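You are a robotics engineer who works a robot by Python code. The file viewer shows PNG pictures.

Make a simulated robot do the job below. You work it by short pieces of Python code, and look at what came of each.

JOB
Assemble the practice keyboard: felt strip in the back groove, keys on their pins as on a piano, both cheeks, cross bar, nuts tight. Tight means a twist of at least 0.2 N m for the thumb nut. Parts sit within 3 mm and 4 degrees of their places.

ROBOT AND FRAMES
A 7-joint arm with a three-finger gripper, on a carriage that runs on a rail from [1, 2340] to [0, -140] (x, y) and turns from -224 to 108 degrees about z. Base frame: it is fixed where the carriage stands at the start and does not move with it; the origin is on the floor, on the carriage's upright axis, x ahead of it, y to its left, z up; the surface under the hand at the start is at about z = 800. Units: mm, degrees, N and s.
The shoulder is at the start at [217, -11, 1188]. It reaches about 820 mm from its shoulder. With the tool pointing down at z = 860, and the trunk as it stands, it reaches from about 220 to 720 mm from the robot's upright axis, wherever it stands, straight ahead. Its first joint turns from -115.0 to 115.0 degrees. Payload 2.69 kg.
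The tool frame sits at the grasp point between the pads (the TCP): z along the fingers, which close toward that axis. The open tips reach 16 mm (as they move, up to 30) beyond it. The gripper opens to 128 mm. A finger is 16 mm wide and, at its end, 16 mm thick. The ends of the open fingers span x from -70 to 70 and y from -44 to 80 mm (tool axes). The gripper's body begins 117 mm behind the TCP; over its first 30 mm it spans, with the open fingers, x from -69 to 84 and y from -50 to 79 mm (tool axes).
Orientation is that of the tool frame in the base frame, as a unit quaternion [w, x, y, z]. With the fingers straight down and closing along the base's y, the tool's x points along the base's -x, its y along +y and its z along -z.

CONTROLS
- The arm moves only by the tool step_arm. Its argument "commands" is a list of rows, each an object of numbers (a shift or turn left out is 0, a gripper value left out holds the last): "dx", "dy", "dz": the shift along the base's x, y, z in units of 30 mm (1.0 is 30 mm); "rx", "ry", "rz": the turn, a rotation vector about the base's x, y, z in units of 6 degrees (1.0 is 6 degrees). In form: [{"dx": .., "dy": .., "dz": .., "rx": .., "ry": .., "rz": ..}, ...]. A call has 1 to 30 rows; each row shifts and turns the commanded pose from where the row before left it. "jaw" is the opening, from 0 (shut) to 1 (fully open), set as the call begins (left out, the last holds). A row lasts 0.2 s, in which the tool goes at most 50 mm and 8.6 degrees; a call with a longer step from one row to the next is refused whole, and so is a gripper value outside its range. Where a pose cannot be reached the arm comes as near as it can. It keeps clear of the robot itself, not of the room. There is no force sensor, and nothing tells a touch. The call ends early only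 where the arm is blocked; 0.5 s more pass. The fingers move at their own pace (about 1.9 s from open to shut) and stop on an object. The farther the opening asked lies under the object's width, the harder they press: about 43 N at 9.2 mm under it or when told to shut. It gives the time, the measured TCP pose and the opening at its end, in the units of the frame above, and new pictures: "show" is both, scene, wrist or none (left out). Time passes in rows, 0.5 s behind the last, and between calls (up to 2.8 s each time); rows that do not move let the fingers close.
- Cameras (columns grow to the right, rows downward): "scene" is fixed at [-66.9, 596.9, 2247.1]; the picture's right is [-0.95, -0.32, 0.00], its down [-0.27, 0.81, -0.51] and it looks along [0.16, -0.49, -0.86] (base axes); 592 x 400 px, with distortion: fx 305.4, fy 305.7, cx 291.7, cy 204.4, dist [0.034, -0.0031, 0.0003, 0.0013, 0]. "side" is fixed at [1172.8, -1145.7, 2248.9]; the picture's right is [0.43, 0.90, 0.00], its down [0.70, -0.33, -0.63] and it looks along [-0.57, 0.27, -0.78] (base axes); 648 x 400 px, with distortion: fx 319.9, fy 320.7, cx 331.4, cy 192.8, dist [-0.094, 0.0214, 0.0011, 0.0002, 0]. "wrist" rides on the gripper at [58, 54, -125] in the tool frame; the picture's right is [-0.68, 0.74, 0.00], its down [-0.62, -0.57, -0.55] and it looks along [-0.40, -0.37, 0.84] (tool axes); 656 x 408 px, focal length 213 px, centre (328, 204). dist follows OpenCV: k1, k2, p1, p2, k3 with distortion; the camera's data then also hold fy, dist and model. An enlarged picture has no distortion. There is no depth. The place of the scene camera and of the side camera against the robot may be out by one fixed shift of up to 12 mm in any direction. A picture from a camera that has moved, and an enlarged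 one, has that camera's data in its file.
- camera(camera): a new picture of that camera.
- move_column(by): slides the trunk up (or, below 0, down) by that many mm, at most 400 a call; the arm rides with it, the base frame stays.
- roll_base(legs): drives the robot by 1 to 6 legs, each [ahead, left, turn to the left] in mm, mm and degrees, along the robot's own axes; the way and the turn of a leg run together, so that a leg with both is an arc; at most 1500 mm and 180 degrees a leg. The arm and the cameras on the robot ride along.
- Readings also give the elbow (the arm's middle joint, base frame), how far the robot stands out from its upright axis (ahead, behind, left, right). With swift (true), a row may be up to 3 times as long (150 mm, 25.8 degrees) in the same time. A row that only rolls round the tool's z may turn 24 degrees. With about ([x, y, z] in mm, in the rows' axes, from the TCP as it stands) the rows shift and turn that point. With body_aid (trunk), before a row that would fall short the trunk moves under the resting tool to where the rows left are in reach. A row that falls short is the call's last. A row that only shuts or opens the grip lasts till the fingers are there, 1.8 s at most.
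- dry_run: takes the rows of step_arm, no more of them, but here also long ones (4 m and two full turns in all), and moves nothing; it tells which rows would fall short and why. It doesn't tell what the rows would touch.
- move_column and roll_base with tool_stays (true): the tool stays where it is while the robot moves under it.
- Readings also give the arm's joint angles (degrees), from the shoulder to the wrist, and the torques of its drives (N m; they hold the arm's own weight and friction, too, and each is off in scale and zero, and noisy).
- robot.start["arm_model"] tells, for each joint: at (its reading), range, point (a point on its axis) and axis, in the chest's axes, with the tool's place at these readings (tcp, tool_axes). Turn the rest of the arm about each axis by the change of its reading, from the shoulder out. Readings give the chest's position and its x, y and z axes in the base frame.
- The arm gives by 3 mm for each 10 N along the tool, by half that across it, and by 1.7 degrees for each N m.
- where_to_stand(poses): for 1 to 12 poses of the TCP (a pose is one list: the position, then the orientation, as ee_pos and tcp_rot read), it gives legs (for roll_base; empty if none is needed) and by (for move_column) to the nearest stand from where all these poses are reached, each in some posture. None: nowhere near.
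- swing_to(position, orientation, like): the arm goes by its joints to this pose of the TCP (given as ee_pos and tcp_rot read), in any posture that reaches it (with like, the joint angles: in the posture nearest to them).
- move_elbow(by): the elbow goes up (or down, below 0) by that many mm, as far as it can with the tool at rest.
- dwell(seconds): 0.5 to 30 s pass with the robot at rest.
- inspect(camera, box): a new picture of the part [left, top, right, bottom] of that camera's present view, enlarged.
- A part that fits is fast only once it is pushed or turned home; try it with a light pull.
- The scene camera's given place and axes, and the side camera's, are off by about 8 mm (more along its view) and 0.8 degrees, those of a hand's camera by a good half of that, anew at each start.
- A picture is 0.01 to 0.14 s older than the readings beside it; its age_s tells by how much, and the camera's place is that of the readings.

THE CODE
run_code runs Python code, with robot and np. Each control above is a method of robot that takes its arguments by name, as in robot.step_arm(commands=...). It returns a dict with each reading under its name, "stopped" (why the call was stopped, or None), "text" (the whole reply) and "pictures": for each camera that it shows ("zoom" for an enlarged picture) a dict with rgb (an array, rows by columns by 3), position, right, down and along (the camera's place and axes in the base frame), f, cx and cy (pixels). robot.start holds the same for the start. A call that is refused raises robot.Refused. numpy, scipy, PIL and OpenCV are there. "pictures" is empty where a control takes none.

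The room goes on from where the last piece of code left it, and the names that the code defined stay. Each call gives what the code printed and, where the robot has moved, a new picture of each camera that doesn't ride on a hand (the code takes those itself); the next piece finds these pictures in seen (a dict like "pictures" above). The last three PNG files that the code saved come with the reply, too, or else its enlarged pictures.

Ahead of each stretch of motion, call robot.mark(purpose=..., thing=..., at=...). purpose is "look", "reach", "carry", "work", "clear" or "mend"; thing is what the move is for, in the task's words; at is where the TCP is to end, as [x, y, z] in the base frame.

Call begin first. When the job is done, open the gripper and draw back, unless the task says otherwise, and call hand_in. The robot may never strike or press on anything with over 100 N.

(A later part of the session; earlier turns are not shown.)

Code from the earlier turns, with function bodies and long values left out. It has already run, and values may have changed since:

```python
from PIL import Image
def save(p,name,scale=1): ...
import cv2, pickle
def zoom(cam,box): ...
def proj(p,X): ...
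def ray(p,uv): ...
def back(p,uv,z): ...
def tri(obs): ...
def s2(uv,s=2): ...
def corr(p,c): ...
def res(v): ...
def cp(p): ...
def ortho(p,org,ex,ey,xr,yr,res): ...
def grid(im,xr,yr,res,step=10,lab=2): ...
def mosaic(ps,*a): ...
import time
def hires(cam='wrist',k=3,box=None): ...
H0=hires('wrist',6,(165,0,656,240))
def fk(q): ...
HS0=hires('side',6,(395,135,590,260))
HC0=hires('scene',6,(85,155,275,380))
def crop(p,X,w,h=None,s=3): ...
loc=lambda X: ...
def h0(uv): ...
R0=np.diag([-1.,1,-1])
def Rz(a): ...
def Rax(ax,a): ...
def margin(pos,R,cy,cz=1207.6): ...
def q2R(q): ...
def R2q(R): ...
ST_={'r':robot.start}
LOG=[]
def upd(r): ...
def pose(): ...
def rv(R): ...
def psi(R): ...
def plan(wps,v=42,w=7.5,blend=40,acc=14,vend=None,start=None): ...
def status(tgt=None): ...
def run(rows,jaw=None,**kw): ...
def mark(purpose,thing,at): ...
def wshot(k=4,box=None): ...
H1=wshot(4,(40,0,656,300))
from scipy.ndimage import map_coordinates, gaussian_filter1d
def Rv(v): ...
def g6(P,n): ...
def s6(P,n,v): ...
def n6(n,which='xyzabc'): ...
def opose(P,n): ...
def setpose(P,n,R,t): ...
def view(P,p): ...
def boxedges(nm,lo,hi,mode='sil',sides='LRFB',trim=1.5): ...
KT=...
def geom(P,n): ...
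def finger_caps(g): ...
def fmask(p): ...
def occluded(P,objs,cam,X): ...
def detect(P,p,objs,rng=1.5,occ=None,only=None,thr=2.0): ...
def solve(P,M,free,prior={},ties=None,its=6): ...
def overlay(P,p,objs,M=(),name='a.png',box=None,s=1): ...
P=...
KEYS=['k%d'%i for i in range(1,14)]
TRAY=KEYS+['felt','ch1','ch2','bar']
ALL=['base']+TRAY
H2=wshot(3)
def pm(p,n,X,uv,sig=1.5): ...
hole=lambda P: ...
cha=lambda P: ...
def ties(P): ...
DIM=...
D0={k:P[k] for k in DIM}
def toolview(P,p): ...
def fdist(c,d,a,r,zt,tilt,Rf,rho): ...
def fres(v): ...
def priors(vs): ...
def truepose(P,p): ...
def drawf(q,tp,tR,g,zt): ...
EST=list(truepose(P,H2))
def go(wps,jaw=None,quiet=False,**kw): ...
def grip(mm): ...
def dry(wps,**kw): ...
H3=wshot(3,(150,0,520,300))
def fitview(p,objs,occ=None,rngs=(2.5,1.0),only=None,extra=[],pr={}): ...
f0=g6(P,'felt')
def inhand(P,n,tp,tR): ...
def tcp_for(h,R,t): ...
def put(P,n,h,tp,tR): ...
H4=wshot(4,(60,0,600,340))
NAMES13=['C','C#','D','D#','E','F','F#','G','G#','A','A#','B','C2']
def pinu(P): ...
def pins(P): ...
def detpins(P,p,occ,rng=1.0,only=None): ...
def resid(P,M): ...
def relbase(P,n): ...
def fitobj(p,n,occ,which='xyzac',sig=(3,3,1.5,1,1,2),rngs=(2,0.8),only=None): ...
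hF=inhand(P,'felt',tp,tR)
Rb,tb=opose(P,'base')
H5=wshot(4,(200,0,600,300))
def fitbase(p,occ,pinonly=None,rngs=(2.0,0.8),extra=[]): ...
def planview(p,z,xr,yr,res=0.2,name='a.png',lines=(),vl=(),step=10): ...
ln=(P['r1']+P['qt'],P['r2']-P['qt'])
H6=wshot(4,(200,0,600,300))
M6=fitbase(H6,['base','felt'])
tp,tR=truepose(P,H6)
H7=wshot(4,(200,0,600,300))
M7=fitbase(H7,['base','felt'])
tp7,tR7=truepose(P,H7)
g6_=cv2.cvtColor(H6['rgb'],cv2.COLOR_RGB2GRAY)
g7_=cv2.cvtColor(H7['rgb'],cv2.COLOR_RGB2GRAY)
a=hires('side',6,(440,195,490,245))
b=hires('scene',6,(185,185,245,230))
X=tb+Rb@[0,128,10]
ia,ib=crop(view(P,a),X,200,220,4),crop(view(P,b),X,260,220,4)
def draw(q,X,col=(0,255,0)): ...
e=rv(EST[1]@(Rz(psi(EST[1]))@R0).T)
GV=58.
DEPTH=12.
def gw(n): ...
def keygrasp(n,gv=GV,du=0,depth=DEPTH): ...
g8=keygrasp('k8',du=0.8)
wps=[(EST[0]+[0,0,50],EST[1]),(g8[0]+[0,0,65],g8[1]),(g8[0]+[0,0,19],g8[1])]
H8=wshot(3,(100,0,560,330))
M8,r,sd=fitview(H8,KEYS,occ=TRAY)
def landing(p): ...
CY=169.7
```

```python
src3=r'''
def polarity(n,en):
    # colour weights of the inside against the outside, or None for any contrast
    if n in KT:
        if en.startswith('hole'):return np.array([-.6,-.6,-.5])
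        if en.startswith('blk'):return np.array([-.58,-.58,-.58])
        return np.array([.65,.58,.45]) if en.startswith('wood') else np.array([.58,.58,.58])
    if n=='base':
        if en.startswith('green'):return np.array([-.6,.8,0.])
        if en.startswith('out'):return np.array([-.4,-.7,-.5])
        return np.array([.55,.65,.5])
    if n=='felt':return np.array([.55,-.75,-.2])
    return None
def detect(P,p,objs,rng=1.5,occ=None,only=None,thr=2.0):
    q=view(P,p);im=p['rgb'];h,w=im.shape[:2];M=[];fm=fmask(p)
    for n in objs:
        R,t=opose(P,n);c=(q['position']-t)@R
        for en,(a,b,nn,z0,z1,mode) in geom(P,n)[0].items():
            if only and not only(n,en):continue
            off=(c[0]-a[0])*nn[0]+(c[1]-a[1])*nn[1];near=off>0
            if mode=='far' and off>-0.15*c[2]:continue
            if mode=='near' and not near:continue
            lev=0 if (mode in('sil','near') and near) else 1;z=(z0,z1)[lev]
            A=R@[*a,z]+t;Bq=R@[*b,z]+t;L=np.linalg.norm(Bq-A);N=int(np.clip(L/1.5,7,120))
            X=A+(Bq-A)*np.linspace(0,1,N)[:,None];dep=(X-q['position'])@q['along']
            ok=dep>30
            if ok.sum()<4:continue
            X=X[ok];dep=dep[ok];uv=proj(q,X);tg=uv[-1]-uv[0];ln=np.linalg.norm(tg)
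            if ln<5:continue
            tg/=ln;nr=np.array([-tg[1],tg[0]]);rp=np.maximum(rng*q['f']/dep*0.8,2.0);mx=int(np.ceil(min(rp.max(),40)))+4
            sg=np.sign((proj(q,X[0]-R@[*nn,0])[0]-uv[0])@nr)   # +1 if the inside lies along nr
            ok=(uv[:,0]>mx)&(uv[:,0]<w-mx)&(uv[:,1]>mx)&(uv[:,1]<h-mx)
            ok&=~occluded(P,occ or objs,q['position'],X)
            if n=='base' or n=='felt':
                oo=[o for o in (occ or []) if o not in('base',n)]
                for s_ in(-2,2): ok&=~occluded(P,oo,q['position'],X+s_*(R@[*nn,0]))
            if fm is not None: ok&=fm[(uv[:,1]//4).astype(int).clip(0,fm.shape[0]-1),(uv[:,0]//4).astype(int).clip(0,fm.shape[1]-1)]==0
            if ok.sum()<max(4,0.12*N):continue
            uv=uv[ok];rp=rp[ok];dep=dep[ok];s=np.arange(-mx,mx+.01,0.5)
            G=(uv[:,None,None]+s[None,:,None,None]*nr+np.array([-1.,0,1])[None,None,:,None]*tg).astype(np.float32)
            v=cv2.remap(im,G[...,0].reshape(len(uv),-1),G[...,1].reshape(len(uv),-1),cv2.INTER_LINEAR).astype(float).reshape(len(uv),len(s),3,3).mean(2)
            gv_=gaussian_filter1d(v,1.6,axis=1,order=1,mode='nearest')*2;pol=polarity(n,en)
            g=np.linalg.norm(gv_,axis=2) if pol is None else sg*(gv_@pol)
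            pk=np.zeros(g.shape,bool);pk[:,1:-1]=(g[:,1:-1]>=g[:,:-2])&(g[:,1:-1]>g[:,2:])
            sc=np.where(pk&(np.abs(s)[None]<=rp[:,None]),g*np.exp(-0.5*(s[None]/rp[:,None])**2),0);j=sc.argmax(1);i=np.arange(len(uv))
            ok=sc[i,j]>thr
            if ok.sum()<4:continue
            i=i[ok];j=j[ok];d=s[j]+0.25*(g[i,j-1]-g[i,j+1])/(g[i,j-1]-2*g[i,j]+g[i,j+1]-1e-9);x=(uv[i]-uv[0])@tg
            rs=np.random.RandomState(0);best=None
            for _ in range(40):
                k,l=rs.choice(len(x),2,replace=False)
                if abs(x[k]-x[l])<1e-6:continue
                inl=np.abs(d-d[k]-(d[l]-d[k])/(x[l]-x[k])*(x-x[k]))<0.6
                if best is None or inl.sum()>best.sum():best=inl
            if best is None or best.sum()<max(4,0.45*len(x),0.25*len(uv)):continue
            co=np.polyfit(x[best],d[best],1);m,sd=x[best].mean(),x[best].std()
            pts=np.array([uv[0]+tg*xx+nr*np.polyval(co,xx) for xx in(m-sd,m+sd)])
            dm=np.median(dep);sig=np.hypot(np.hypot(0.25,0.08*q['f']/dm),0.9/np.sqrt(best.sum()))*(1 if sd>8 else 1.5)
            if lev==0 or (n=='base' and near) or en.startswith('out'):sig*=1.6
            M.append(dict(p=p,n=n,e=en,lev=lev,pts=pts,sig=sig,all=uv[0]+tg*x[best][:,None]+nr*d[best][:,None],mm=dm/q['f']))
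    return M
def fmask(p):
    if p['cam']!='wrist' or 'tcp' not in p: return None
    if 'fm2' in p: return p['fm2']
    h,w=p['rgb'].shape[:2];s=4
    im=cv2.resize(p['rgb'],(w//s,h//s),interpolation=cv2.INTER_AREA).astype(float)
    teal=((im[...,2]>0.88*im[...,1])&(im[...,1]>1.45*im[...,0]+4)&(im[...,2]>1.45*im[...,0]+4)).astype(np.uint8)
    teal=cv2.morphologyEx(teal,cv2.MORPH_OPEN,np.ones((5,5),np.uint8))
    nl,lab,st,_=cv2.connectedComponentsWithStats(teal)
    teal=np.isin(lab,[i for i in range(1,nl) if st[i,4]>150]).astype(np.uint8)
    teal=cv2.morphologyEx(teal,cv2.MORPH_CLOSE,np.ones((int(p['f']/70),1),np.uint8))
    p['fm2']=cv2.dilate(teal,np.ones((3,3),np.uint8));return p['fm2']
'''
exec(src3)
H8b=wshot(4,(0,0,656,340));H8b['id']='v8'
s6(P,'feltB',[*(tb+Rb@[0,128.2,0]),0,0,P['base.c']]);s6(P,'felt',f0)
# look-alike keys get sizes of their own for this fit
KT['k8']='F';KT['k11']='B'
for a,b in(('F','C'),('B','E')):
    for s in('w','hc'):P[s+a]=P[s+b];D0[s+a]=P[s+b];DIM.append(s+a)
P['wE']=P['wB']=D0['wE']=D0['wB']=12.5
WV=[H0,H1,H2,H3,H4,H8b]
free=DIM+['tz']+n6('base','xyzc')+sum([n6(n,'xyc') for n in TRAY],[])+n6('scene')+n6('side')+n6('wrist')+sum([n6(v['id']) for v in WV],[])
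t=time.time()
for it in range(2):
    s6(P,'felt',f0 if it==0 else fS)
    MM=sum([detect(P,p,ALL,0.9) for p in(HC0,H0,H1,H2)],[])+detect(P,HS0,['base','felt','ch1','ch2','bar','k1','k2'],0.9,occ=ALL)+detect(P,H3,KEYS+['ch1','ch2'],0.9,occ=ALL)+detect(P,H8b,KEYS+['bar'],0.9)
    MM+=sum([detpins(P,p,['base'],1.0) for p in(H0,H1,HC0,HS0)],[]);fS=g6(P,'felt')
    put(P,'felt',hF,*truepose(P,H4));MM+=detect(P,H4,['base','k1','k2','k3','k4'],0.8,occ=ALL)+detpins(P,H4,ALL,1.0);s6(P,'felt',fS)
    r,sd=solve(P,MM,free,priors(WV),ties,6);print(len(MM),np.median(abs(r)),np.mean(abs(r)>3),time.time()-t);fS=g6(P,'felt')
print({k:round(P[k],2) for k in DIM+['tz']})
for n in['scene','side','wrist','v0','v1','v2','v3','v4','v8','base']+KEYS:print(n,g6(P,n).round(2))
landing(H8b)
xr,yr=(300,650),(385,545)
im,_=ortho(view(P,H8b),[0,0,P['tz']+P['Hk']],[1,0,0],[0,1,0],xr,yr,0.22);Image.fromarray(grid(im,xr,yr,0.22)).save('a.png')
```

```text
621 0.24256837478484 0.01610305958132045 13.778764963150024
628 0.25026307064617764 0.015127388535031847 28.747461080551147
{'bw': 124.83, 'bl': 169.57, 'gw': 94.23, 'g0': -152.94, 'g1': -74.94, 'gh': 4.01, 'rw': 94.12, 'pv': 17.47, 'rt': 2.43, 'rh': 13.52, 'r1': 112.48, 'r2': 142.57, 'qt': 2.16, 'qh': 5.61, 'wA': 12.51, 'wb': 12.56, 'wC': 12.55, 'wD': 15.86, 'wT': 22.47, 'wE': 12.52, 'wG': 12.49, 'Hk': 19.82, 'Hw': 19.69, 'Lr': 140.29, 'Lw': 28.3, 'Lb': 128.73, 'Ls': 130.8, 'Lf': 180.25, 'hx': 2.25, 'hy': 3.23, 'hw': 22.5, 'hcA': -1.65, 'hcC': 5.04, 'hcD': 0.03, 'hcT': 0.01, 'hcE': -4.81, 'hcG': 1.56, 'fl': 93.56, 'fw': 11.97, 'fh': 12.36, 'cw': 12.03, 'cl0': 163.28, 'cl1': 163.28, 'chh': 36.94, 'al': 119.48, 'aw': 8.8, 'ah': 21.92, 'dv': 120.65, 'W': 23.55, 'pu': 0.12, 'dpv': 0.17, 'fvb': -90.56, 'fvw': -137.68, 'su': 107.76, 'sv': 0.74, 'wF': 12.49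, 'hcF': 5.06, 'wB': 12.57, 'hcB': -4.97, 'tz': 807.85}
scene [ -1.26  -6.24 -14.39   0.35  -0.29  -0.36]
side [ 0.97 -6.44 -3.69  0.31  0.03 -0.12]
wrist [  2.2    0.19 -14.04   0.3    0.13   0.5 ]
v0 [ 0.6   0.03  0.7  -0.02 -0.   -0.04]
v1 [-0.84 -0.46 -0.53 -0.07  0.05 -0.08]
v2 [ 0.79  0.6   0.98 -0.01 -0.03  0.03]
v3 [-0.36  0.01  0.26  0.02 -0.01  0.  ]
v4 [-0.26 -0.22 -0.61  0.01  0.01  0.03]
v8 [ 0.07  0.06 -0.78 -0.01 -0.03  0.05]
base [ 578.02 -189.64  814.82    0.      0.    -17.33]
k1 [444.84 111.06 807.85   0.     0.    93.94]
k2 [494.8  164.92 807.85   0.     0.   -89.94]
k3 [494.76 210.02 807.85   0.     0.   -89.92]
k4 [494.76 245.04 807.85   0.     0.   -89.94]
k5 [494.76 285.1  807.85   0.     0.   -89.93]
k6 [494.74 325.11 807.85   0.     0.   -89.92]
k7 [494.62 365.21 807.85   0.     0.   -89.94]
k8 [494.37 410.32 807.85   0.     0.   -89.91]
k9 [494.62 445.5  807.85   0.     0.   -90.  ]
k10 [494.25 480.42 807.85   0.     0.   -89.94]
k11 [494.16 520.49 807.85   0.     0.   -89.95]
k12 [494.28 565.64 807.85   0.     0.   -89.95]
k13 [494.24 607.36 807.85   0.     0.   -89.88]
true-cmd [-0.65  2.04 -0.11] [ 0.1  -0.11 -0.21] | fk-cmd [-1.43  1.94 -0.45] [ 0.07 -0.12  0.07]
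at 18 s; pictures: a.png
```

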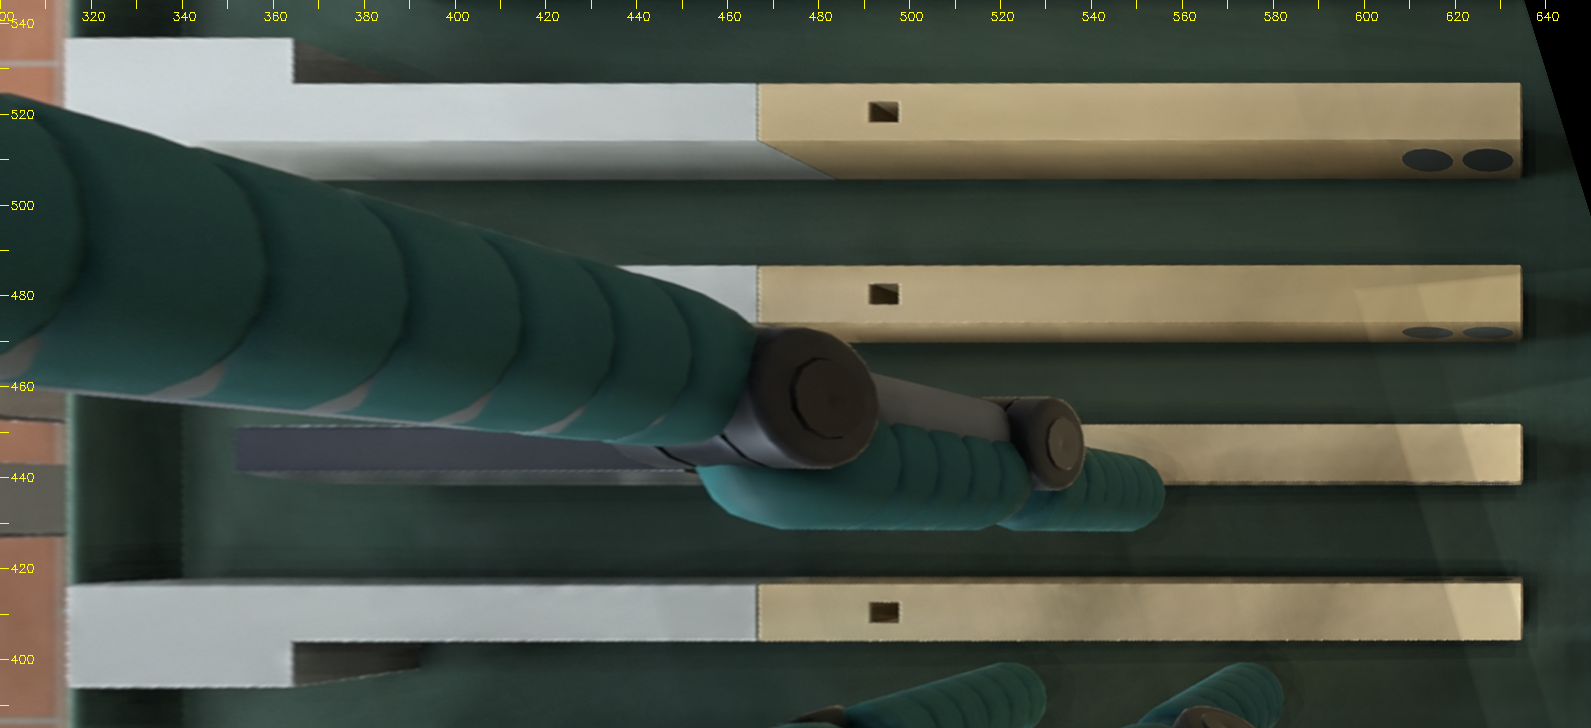

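```python
P['Ls']=130.;P['Lw']=28.;s6(P,'felt',g6(P,'feltB'));Rb,tb=opose(P,'base');s6(P,'felt',[*(tb+Rb@[0,(P['r1']+P['r2'])/2,-0.5]),0,0,P['base.c']])
g8=keygrasp('k8',du=0.8);t=(g8[0]+[0.3,-1.0,0],g8[1]);print(t[0]-EST[0])
go([t],jaw=31/128.1,v=7,acc=4)
def fkerr():
    fp,fR=fk(ST_['r']['joint angles']);fp=fp+np.array([0,CY,1207.6]);print('fk-cmd',(fp-EST[0]).round(2),rv(fR@EST[1].T).round(2))
fkerr()
grip(gw('k8')-7);fkerr()
H9=wshot(3,(100,0,560,330));H9['id']='v9'
M9,r,sd=fitview(H9,[k for k in KEYS if k!='k8'],occ=KEYS);tp,tR=landing(H9)
Mk=fitobj(H9,'k8',KEYS,'xyzac');h=inhand(P,'k8',tp,tR);print(h[1])
overlay(P,H9,['k8'],Mk,'a.png')
```

```text
[  0.00045456  -1.28340167 -18.82130049]
4 rows t 18.8 pos [552.2 404.7 845. ] psi -119.49 tilt [ 0.0027 -0.0007] grip 30.4 q [-46.1, 28.5, 60.4, 93.6, -7.5, 30.0, 129.3] tq [0.66, 1.9, -13.95, -2.91, 0.03, -0.12, 0.0] stopped None err [-0.48  0.84 -0.27] [-0.04 -0.16  0.42]
fk-cmd [-1.42  0.65 -0.48] [ 0.08 -0.08  0.47]
t 19.5 pos [552.3 404.7 844.8] psi -119.59 tilt [0.0017 0.001 ] grip 21.0 q [-46.1, 28.5, 60.4, 93.6, -7.5, 29.9, 129.3] tq [0.81, 1.44, -13.71, -3.13, -0.03, 0.07, -0.07] stopped None err [-0.38  0.84 -0.47] [ 0.06 -0.1   0.33]
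fk-cmd [-1.    0.72 -0.48] [ 0.1  -0.16  0.52]
fit 91 med 0.35 out 0.02 [ 1.01  0.39  0.56 -0.04  0.02 -0.08]
true-cmd [-0.73  0.51 -0.03] [ 0.1  -0.11  0.31] | fk-cmd [-1.    0.72 -0.48] [ 0.1  -0.16  0.52]
k8 fit 7 med 0.09 max 0.6 moved [-0.36 -1.41  0.31 -0.01  0.    0.39] sd [0.12 0.13 0.83 0.41 0.07]
[-24.77411517 -52.63927122  36.9828863 ]
at 20 s; pictures: scene, side, a.png
```

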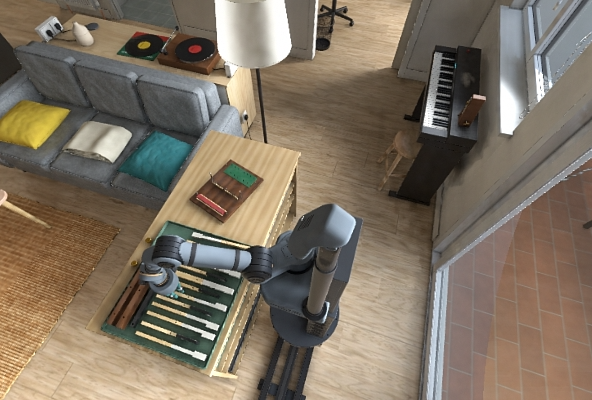

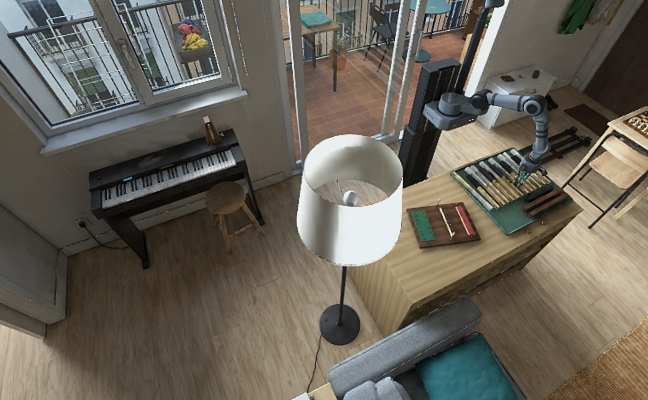

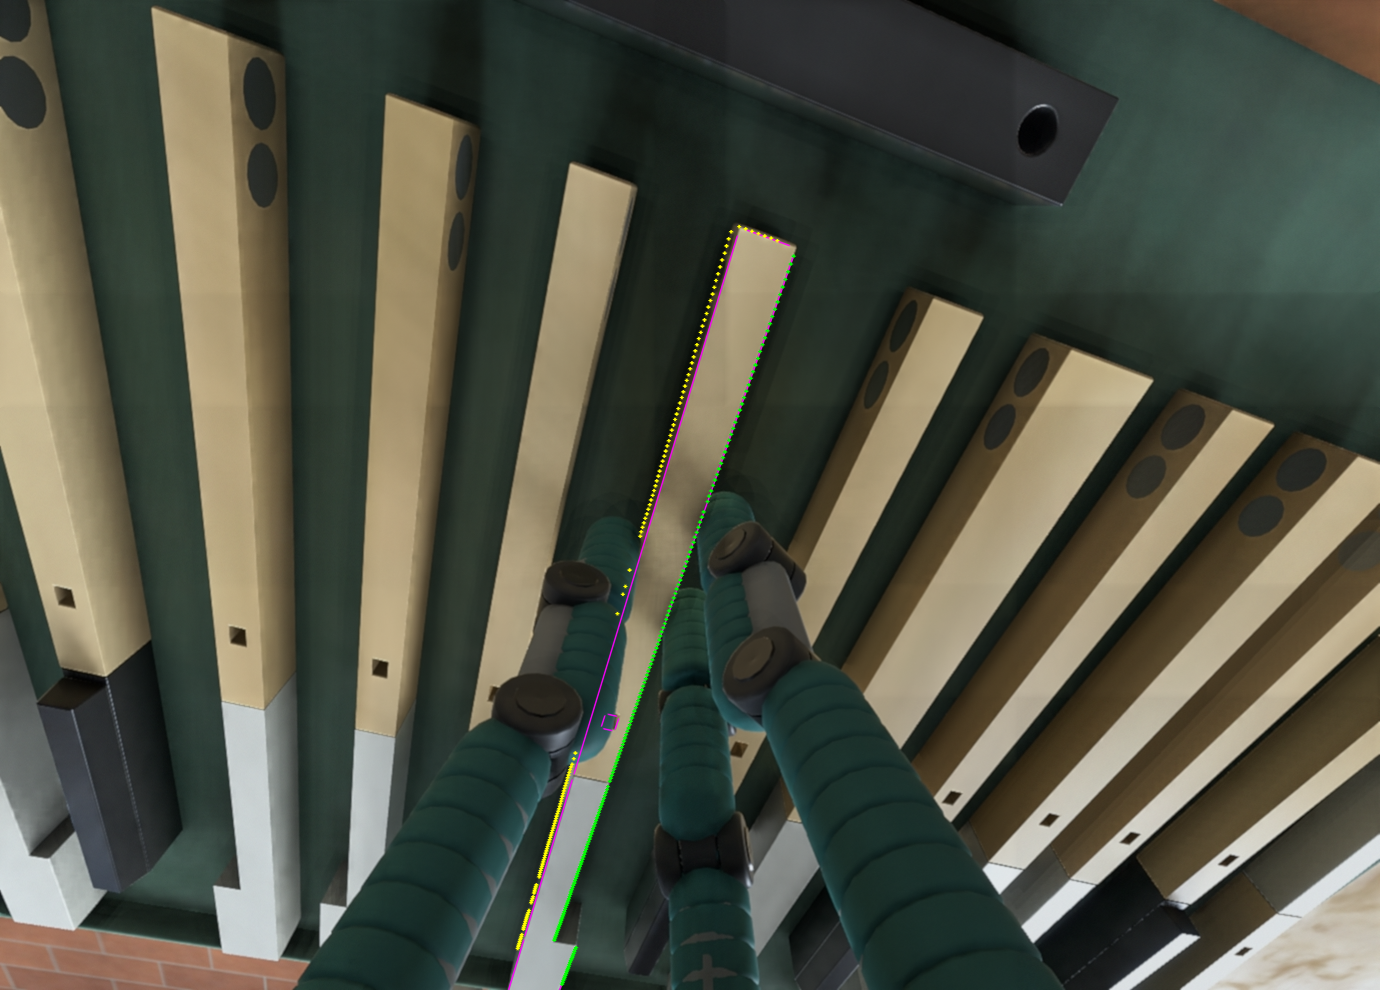

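```python
_geom0=geom if '_geom0' not in globals() else _geom0
P.update(bt=4.7,bh=11.8,bf=122.)
def geom(P,n):
    E,B=_geom0(P,n)
    if n in KT:
        T=KT[n];w=P['w'+T]/2;H=P['Hk']
        E['bndF']=((-w+1.8,-P['Lw']),(w-1.8,-P['Lw']),(0,-1),0,H,'top')
        if T=='b':
            E.update(boxedges('rid',(-P['bt'],-P['bf'],H),(P['bt'],-P['Lw'],H+P['bh']),'top','LRFB',1.2))
        else:
            hc=P['hc'+T];hw=P['hw']/2
            if hc+hw-w>3:E['shoR']=((w+0.8,-P['Ls']),(hc+hw-0.8,-P['Ls']),(0,1),0,P['Hw'],'top')
            if -w-(hc-hw)>3:E['shoL']=((hc-hw+0.8,-P['Ls']),(-w-0.8,-P['Ls']),(0,1),0,P['Hw'],'top')
    return E,B
_pol0=polarity if '_pol0' not in globals() else _pol0
def polarity(n,en):
    if en=='bndF':return np.array([.65,.58,.45]) if KT[n]=='b' else np.array([.6,0.,-.8])
    if en.startswith('rid'):return None
    return _pol0(n,en)
PITCH=3.5
def keyat(i,h,pitch=PITCH,du=0,dv=0,yaw=0):
    Rb,tb=opose(P,'base')
    return Rb@Rz(yaw)@Rv([pitch,0,0]),tb+Rb@[pinu(P)[i]+du,P['pv']+P['dpv']+dv,P['rh']+h]
P['k8.z']=P['tz'];P['k8.a']=0;Mk=fitobj(H9,'k8',KEYS,'xyc');hK=inhand(P,'k8',tp,tR);hK0=hK
hov=tcp_for(hK,*keyat(0,35,du=0.5));print(hov[0],psi(hov[1]))
ZC=940.
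wps=[(np.r_[EST[0][:2],ZC-25],EST[1]),(np.r_[hov[0][:2],ZC+5],hov[1]),hov]
dry(wps,blend=[35,25],vend=6)
mark('carry','key C',tcp_for(hK,*keyat(0,10))[0])
go(wps,blend=[35,25],vend=6);fkerr()
NV=[10]
def keyshot():
    p=wshot(4,(150,20,560,380));p['id']='v%d'%NV[0];NV[0]+=1;return p
H10=keyshot();put(P,'k8',hK,*pose())
M10=fitbase(H10,['base','felt','k8']);tp,tR=landing(H10)
put(P,'k8',hK,tp,tR);Mk=fitobj(H10,'k8',['k8'],'xyzac');print(relbase(P,'k8').round(2),pinu(P)[0])
overlay(P,H10,['base','k8'],M10+Mk,'a.png')
```

```text
k8 fit 9 med 0.13 max 0.6 moved [ 0.03 -0.05  0.    0.    0.    0.  ] sd [0.1  0.05 0.03]
[521.61225496 -95.45969204 904.19266959] -47.35743533103999
20 every row is in reach
20 rows t 24.0 pos [521.1 -93.8 905.1] psi -47.50 tilt [0.0187 0.0573] grip 20.6 q [11.3, 28.0, 49.8, 99.0, -4.0, 37.9, -6.4] tq [-0.11, 1.69, -13.48, -3.05, -0.03, 0.02, 0.05] stopped None err [-0.51  1.66  0.91] [-0.19 -0.09 -0.14]
fk-cmd [0.96 1.45 1.23] [-0.24  0.05 -0.1 ]
basefit 26 med 0.18 out 0.00 [ 0.25 -0.91 -0.08  0.05  0.03 -0.01]
true-cmd [0.98 0.87 1.47] [-0.19  0.08 -0.2 ] | fk-cmd [0.96 1.45 1.23] [-0.24  0.05 -0.1 ]
k8 fit 10 med 0.57 max 1.2 moved [-0.1  -0.03 -0.09  0.06  0.   -0.03] sd [0.05 0.1  0.16 0.06 0.02]
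[-86.48  18.57  50.09   3.35   0.02  -0.24] -87.36437220326263
at 24 s; pictures: scene, side, a.png
```

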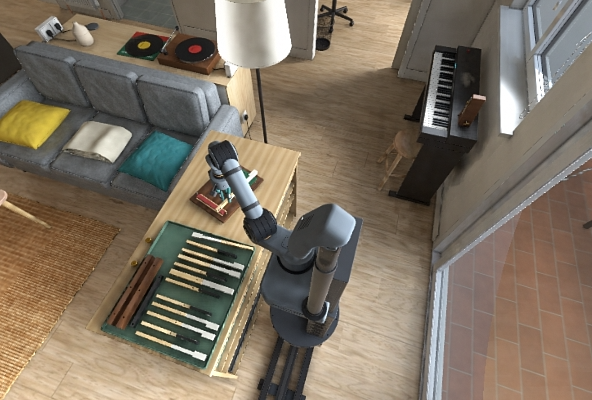

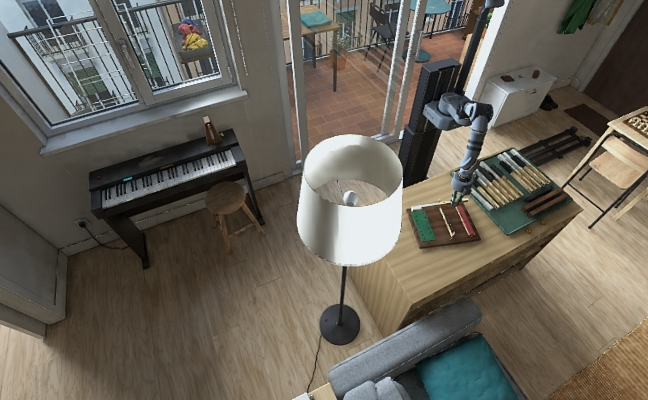

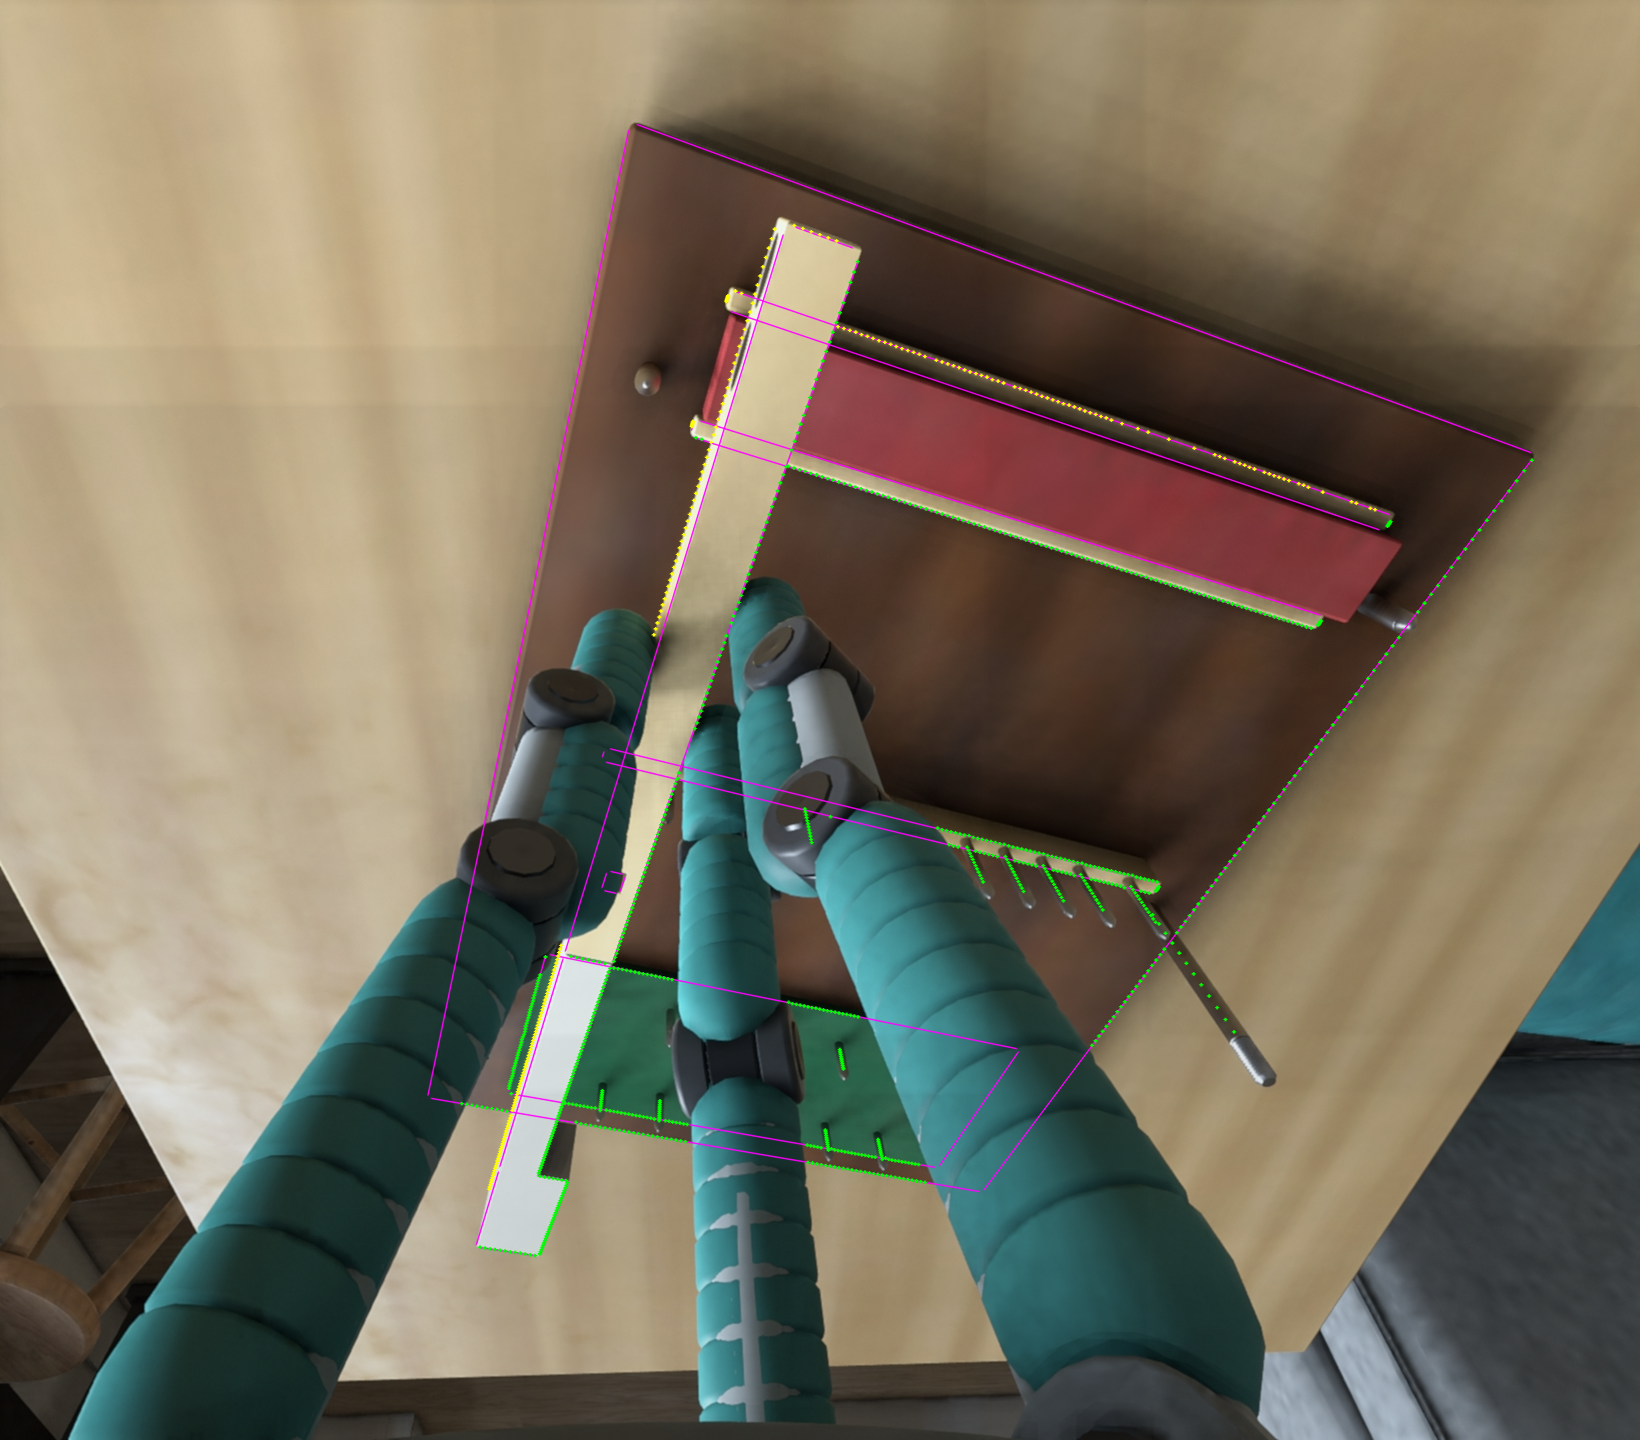

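```python
Rb,tb=opose(P,'base')
def elev(p,en,zr,res=0.06,hw=5):
    u,v,z0,z1,rad=pins(P)[en];q=view(P,p);X=tb+Rb@[u,v,0];d=X-q['position'];lat=np.cross(d,[0,0,1.]);lat/=np.linalg.norm(lat)
    im,m=ortho(q,X,lat,[0,0,1.],(-hw,hw),zr,res);return grid(cv2.convertScaleAbs(im,alpha=1.8),(-hw,hw),zr,res,2,1)
M4=fitbase(H4,['base'])
Image.fromarray(np.hstack([elev(H4,e,(0,48)) for e in('bC2','bB','bA','bF','fA#','fG#','fD#','fG','fC','dFL')])).save('a.png')
Image.fromarray(np.hstack([elev(p,e,(0,80),0.08,7) for p,e in((H10,'sR'),(H10,'dBR'),(H10,'bC2'),(H10,'bA'),(H0,'sL'),(H0,'sR'),(HS0,'sL'))])).save('b.png')
```

```text
basefit 36 med 0.15 out 0.04 [-0.17 -0.26 -0.55  0.05  0.08  0.02]
at 24 s; pictures: a.png, b.png
```

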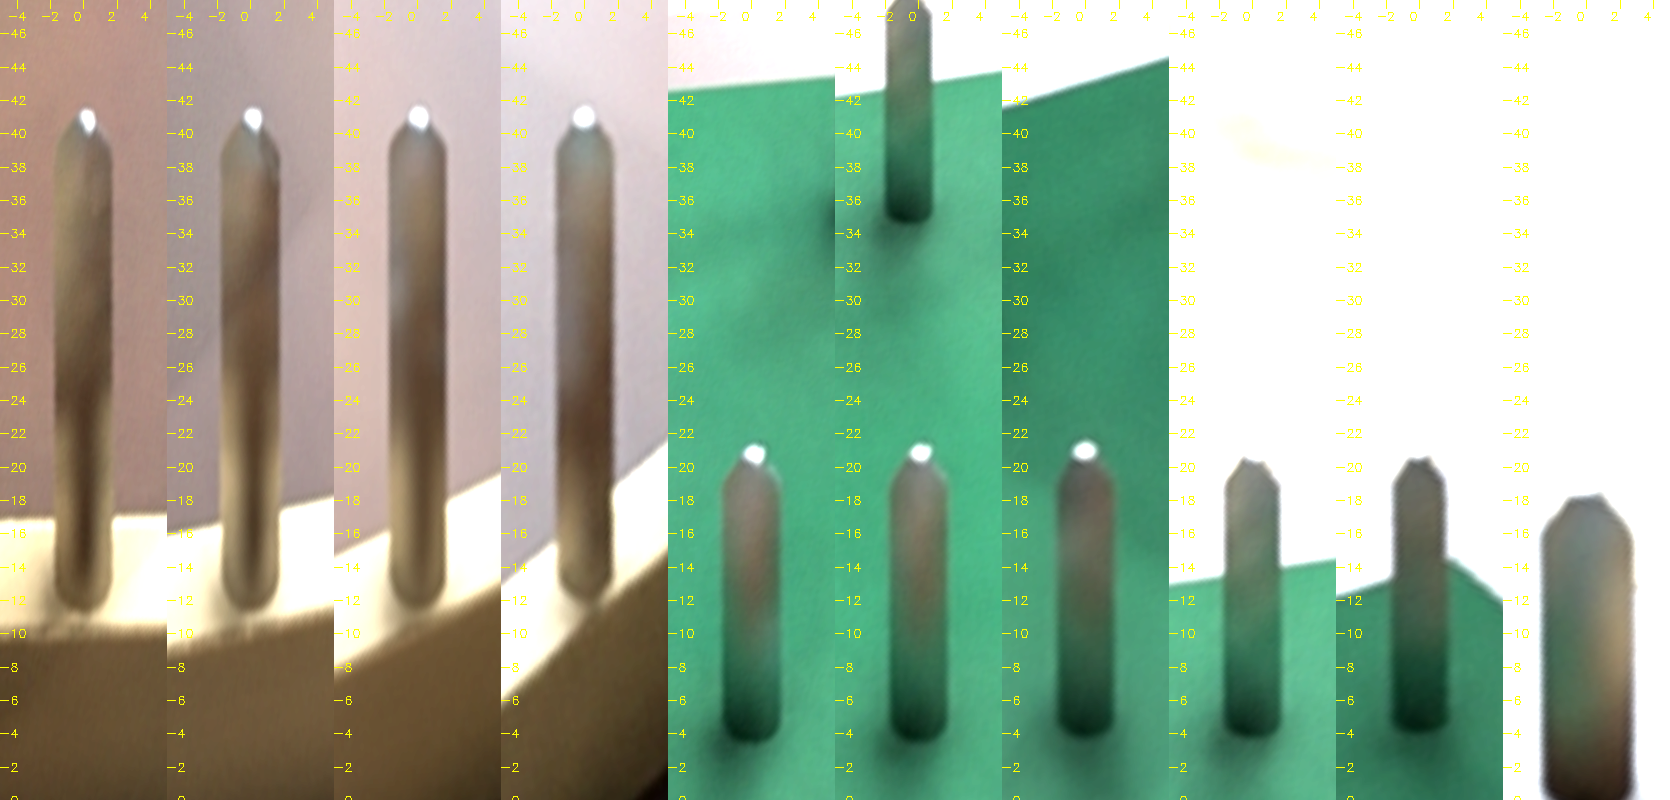

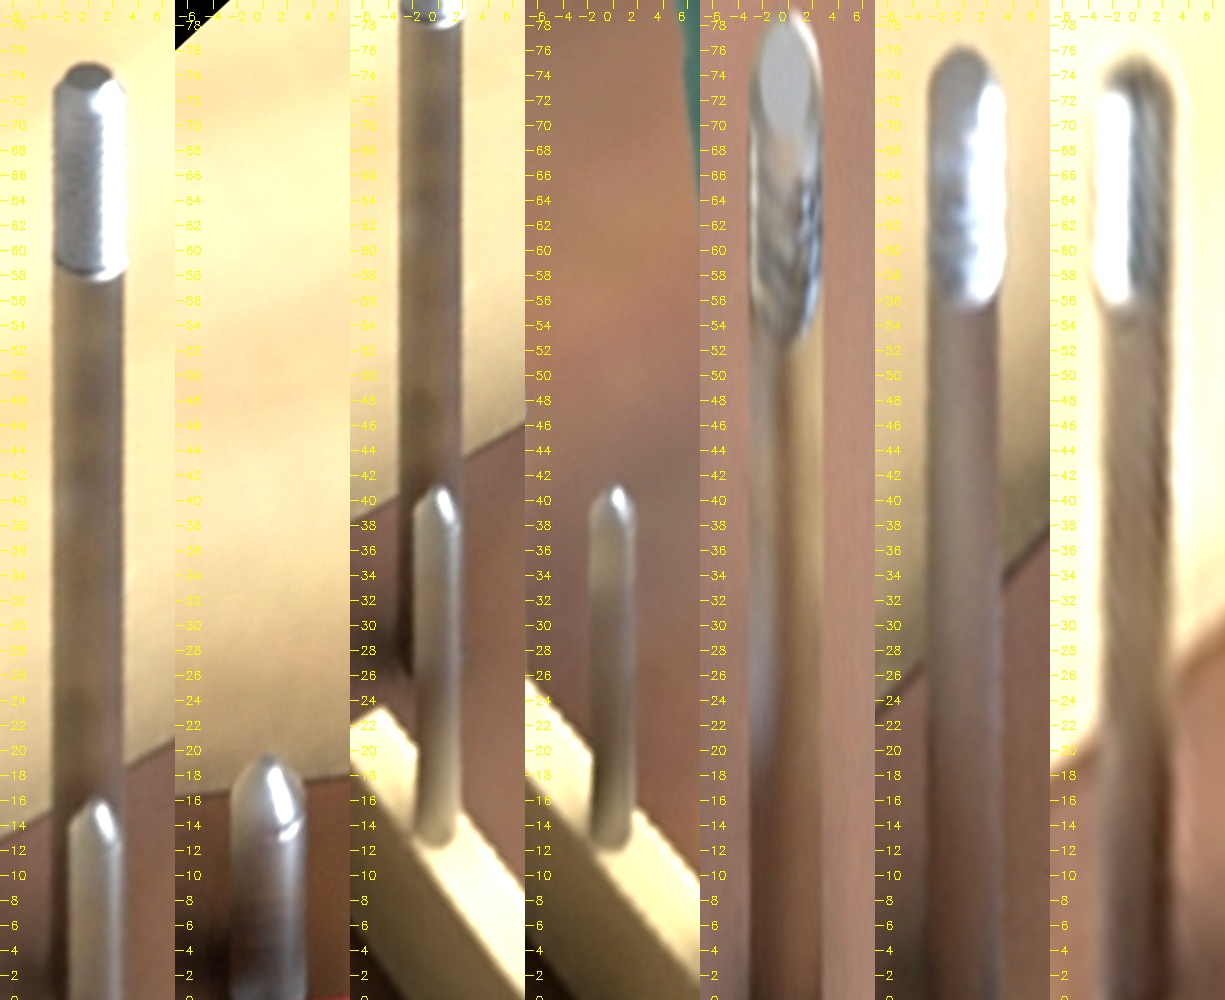

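```python
P['pr']=1.75;P['sr']=2.95
def keyreport(n,i):
    x=relbase(P,n);Rb,tb=opose(P,'base');R,t=opose(P,n);T=KT[n]
    fv=(P['fvb'] if T=='b' else P['fvw'])-P['pv']-P['dpv'];fu=0 if T=='b' else P['hc'+T]
    F=Rb.T@(R@[fu,fv,0]+t-tb);pu,pv_=pins(P)['f'+NAMES13[i]][:2]
    d=dict(du=x[0]-pinu(P)[i],dv=x[1]-P['pv']-P['dpv'],h=x[2]-P['rh'],pitch=x[3],roll=x[4],yaw=x[5],front_du=F[0]-pu,front_over_tip=F[2]-21.2)
    print(n,NAMES13[i],' '.join('%s %.2f'%kv for kv in d.items()));return d
PLACED=[]
def look(n,i,h,name='a.png',refit=True):
    p=keyshot();put(P,n,h,*EST);occ=['base','felt',n]+PLACED
    M=fitbase(p,occ);tp,tR=landing(p);put(P,n,h,tp,tR)
    Mk=fitobj(p,n,[n]+PLACED,'xyzac',sig=(1,1,1,0.6,1,1),rngs=(1.5,0.7));d=keyreport(n,i)
    if name:overlay(P,p,['base',n],M+Mk,name,s=0.75)
    return p,inhand(P,n,tp,tR),(tp,tR),d
hK=inhand(P,'k8',tp,tR)
t=tcp_for(hK,*keyat(0,29.5));print(t[0]-EST[0],rv(t[1]@EST[1].T))
go([t],v=4,acc=3)
H11,hK,TP,d=look('k8',0,hK)
```

```text
[-0.39283274  0.22999266 -5.45862201] [-0.05306918  0.01645798  0.03056143]
3 rows t 24.8 pos [519.8 -93.  899.5] psi -47.65 tilt [0.0161 0.0563] grip 20.6 q [11.2, 28.3, 50.6, 99.5, -3.4, 36.5, -6.5] tq [0.08, 1.87, -13.34, -3.05, 0.03, 0.05, 0.02] stopped None err [-1.42  2.23  0.77] [-0.19  0.05 -0.31]
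basefit 27 med 0.21 out 0.00 [-0.07 -0.59  0.05  0.05  0.01  0.06]
true-cmd [-0.76  1.02  0.92] [-0.12  0.09 -0.27] | fk-cmd [-1.24  2.02 -0.07] [-0.12  0.09 -0.1 ]
k8 fit 10 med 0.54 max 1.3 moved [ 0.01 -0.   -0.    0.    0.    0.01] sd [0.05 0.1  0.16 0.06 0.02]
k8 C du -1.31 dv 0.67 h 30.56 pitch 3.36 roll 0.05 yaw -0.27 front_du -2.03 front_over_tip 13.75
at 25 s; pictures: scene, side, a.png
```

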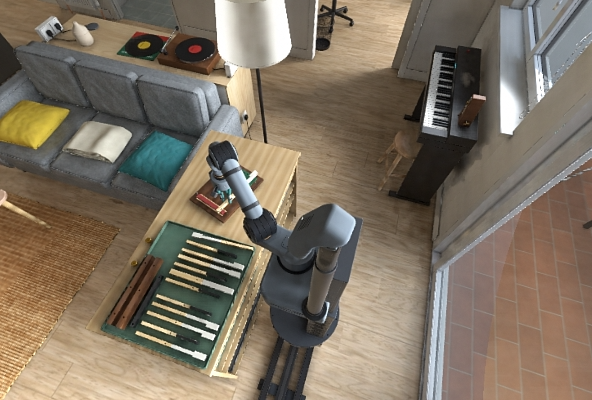

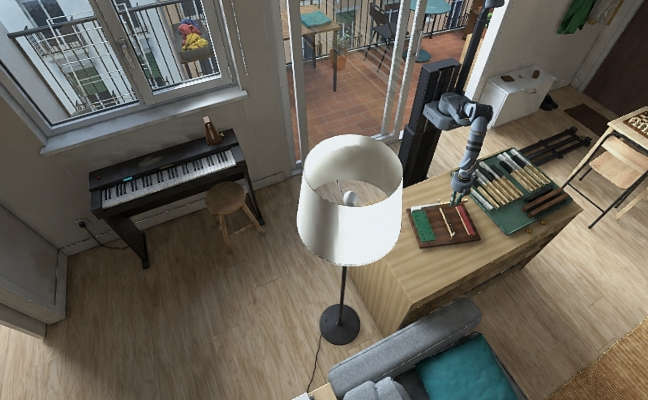

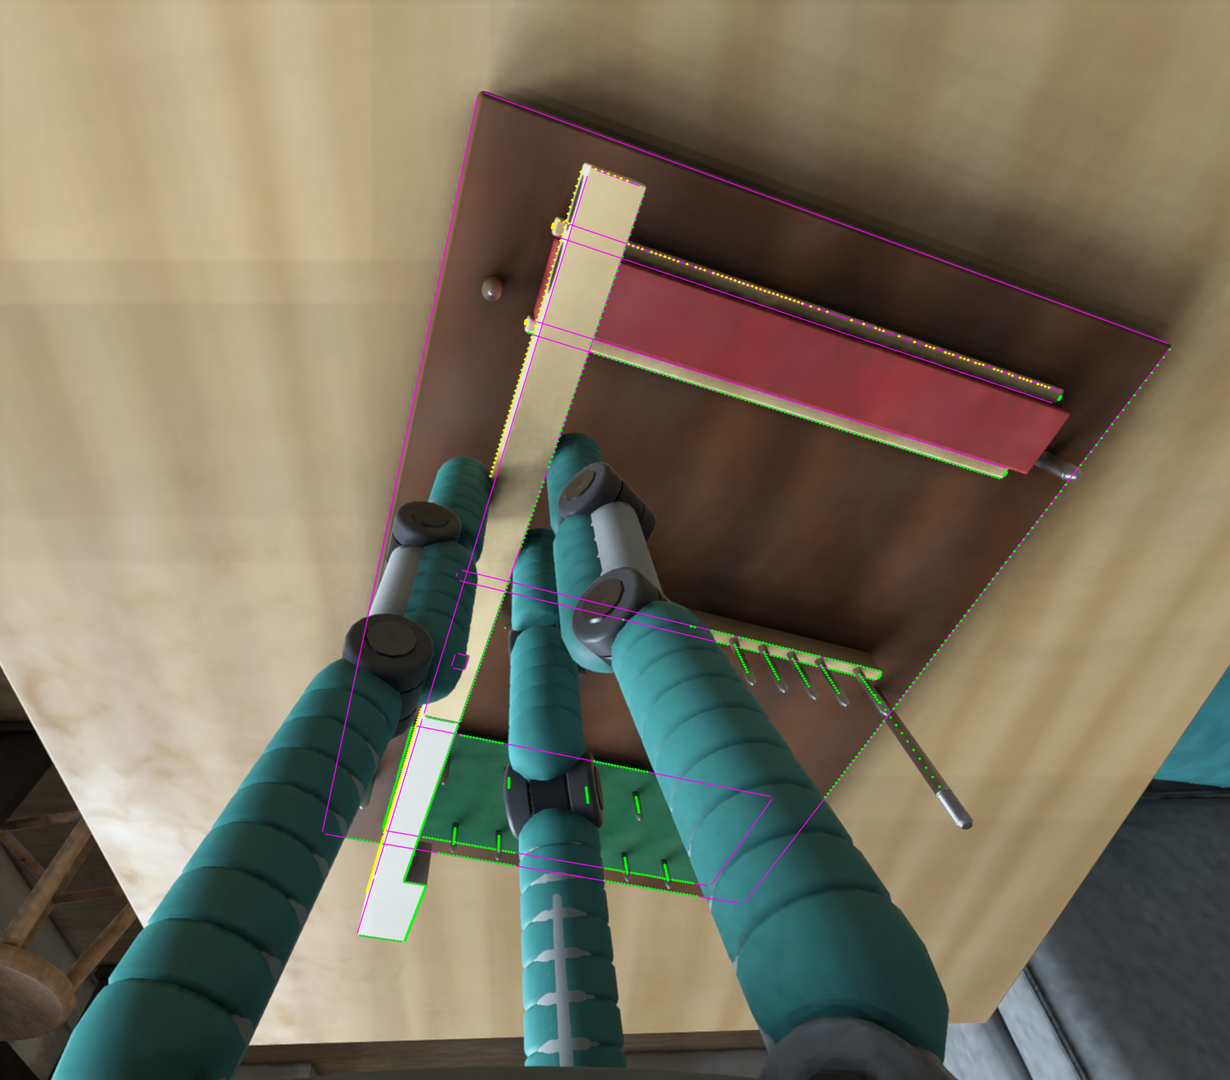

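```python
def nudge(h,TP,R,t,gain=1.0,gr=None,**kw):
    want=tcp_for(h,R,t);gr=gain if gr is None else gr
    e=TP[0]-EST[0];er=rv(TP[1]@EST[1].T)
    tg=(want[0]-gain*e,Rv(-gr*er)@want[1]);print('step',(tg[0]-EST[0]).round(2),rv(tg[1]@EST[1].T).round(2))
    kw.setdefault('v',4);kw.setdefault('acc',3)
    return go([tg],**kw)
nudge(hK,TP,*keyat(0,28.7,dv=0.2))
H12,hK,TP,d=look('k8',0,hK,None)
```

```text
step [ 0.81 -0.82 -1.72] [ 0.11 -0.09  0.27]
1 rows t 25.3 pos [521.8 -94.2 898.3] psi -47.23 tilt [0.0131 0.0597] grip 20.6 q [11.4, 28.0, 51.0, 98.9, -3.5, 36.8, -6.9] tq [0.15, 1.51, -13.55, -3.12, 0.1, 0.0, 0.02] stopped None err [-0.23  1.85  1.29] [-0.12  0.29 -0.17]
basefit 26 med 0.24 out 0.00 [-1.04 -0.85  1.55  0.   -0.    0.05]
true-cmd [-0.66  1.31  1.33] [-0.19  0.15 -0.02] | fk-cmd [-0.6   1.97  0.47] [-0.19  0.19  0.08]
k8 fit 10 med 0.51 max 1.1 moved [-0.    0.   -0.    0.    0.   -0.01] sd [0.05 0.1  0.16 0.06 0.02]
k8 C du 0.21 dv 0.42 h 29.19 pitch 3.42 roll 0.04 yaw 0.24 front_du 0.89 front_over_tip 12.24
at 25 s; pictures: scene, side, 262_zoom.png, 263_zoom.png, 264_zoom.png
```

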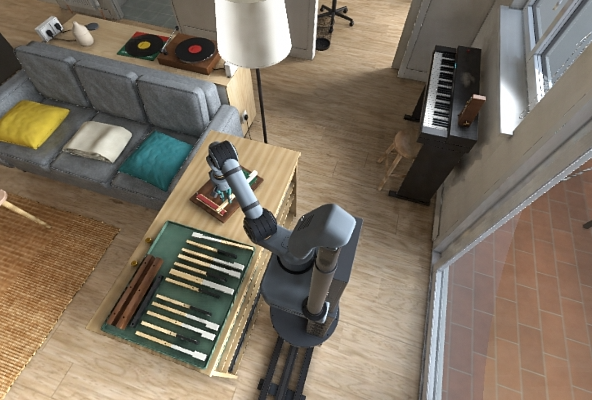

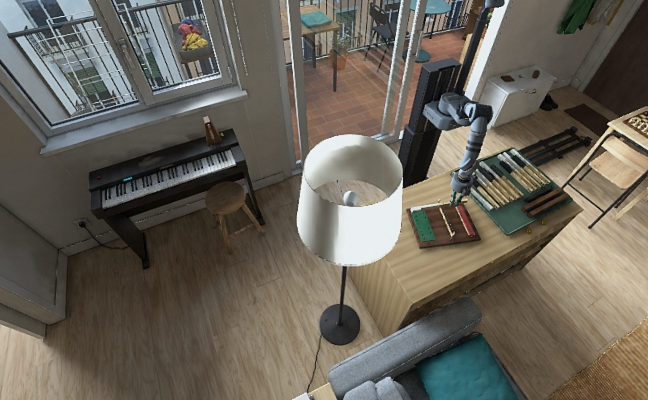

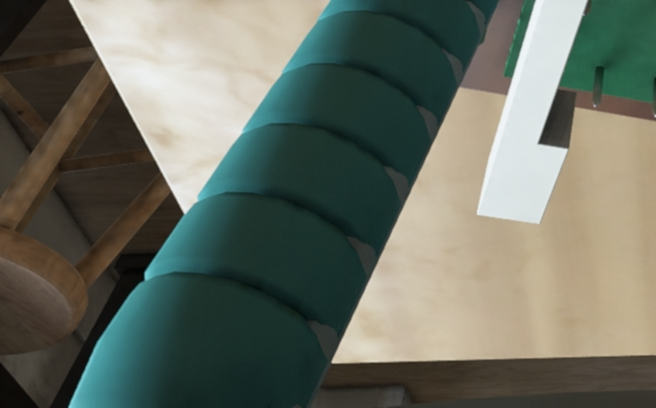

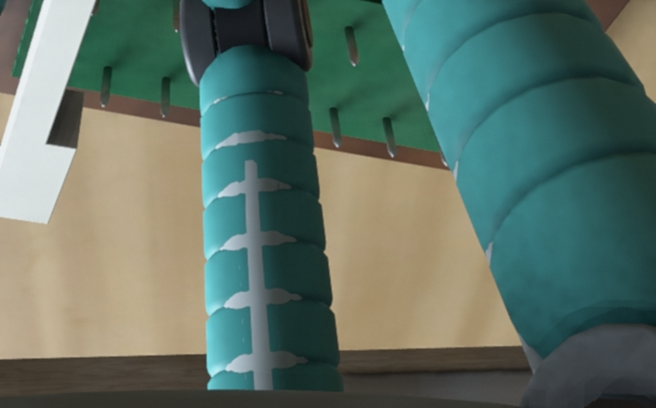

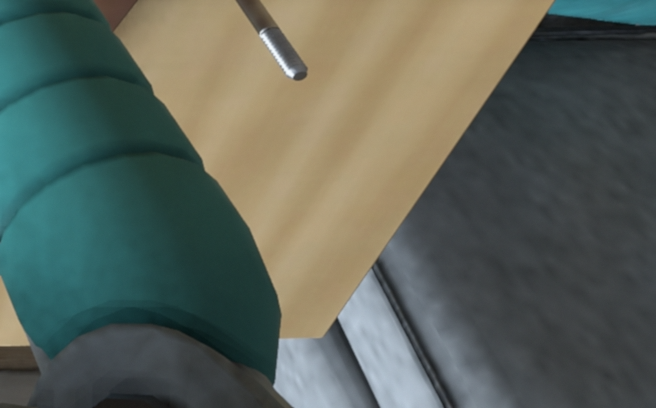

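```python
nudge(hK,TP,*keyat(0,10,dv=0.3),gr=0.55,v=4.5)
hK_=hK
H13,hK,TP,d=look('k8',0,hK)
```

```text
step [ -0.06  -0.19 -19.1 ] [-0.02  0.   -0.26]
6 rows t 26.8 pos [521.7 -94.8 878.4] psi -47.24 tilt [0.022  0.0602] grip 20.6 q [11.3, 28.4, 53.9, 98.5, -1.4, 33.6, -7.4] tq [0.49, 1.44, -14.09, -3.49, 0.06, -0.1, -0.04] stopped None err [-0.27  1.45  0.49] [-0.07 -0.23  0.07]
basefit 28 med 0.31 out 0.00 [ 0.37 -0.83  0.45 -0.03  0.12  0.09]
true-cmd [-0.43  1.56  1.62] [-0.09 -0.18 -0.01] | fk-cmd [-0.06  1.71  0.78] [-0.09 -0.27  0.15]
k8 fit 10 med 0.49 max 1.2 moved [-0.11  0.04  0.04 -0.03  0.   -0.11] sd [0.05 0.1  0.16 0.06 0.02]
k8 C du 0.21 dv 0.68 h 10.22 pitch 3.57 roll -0.25 yaw -0.10 front_du -0.04 front_over_tip -7.10
at 27 s; pictures: scene, side, a.png
```

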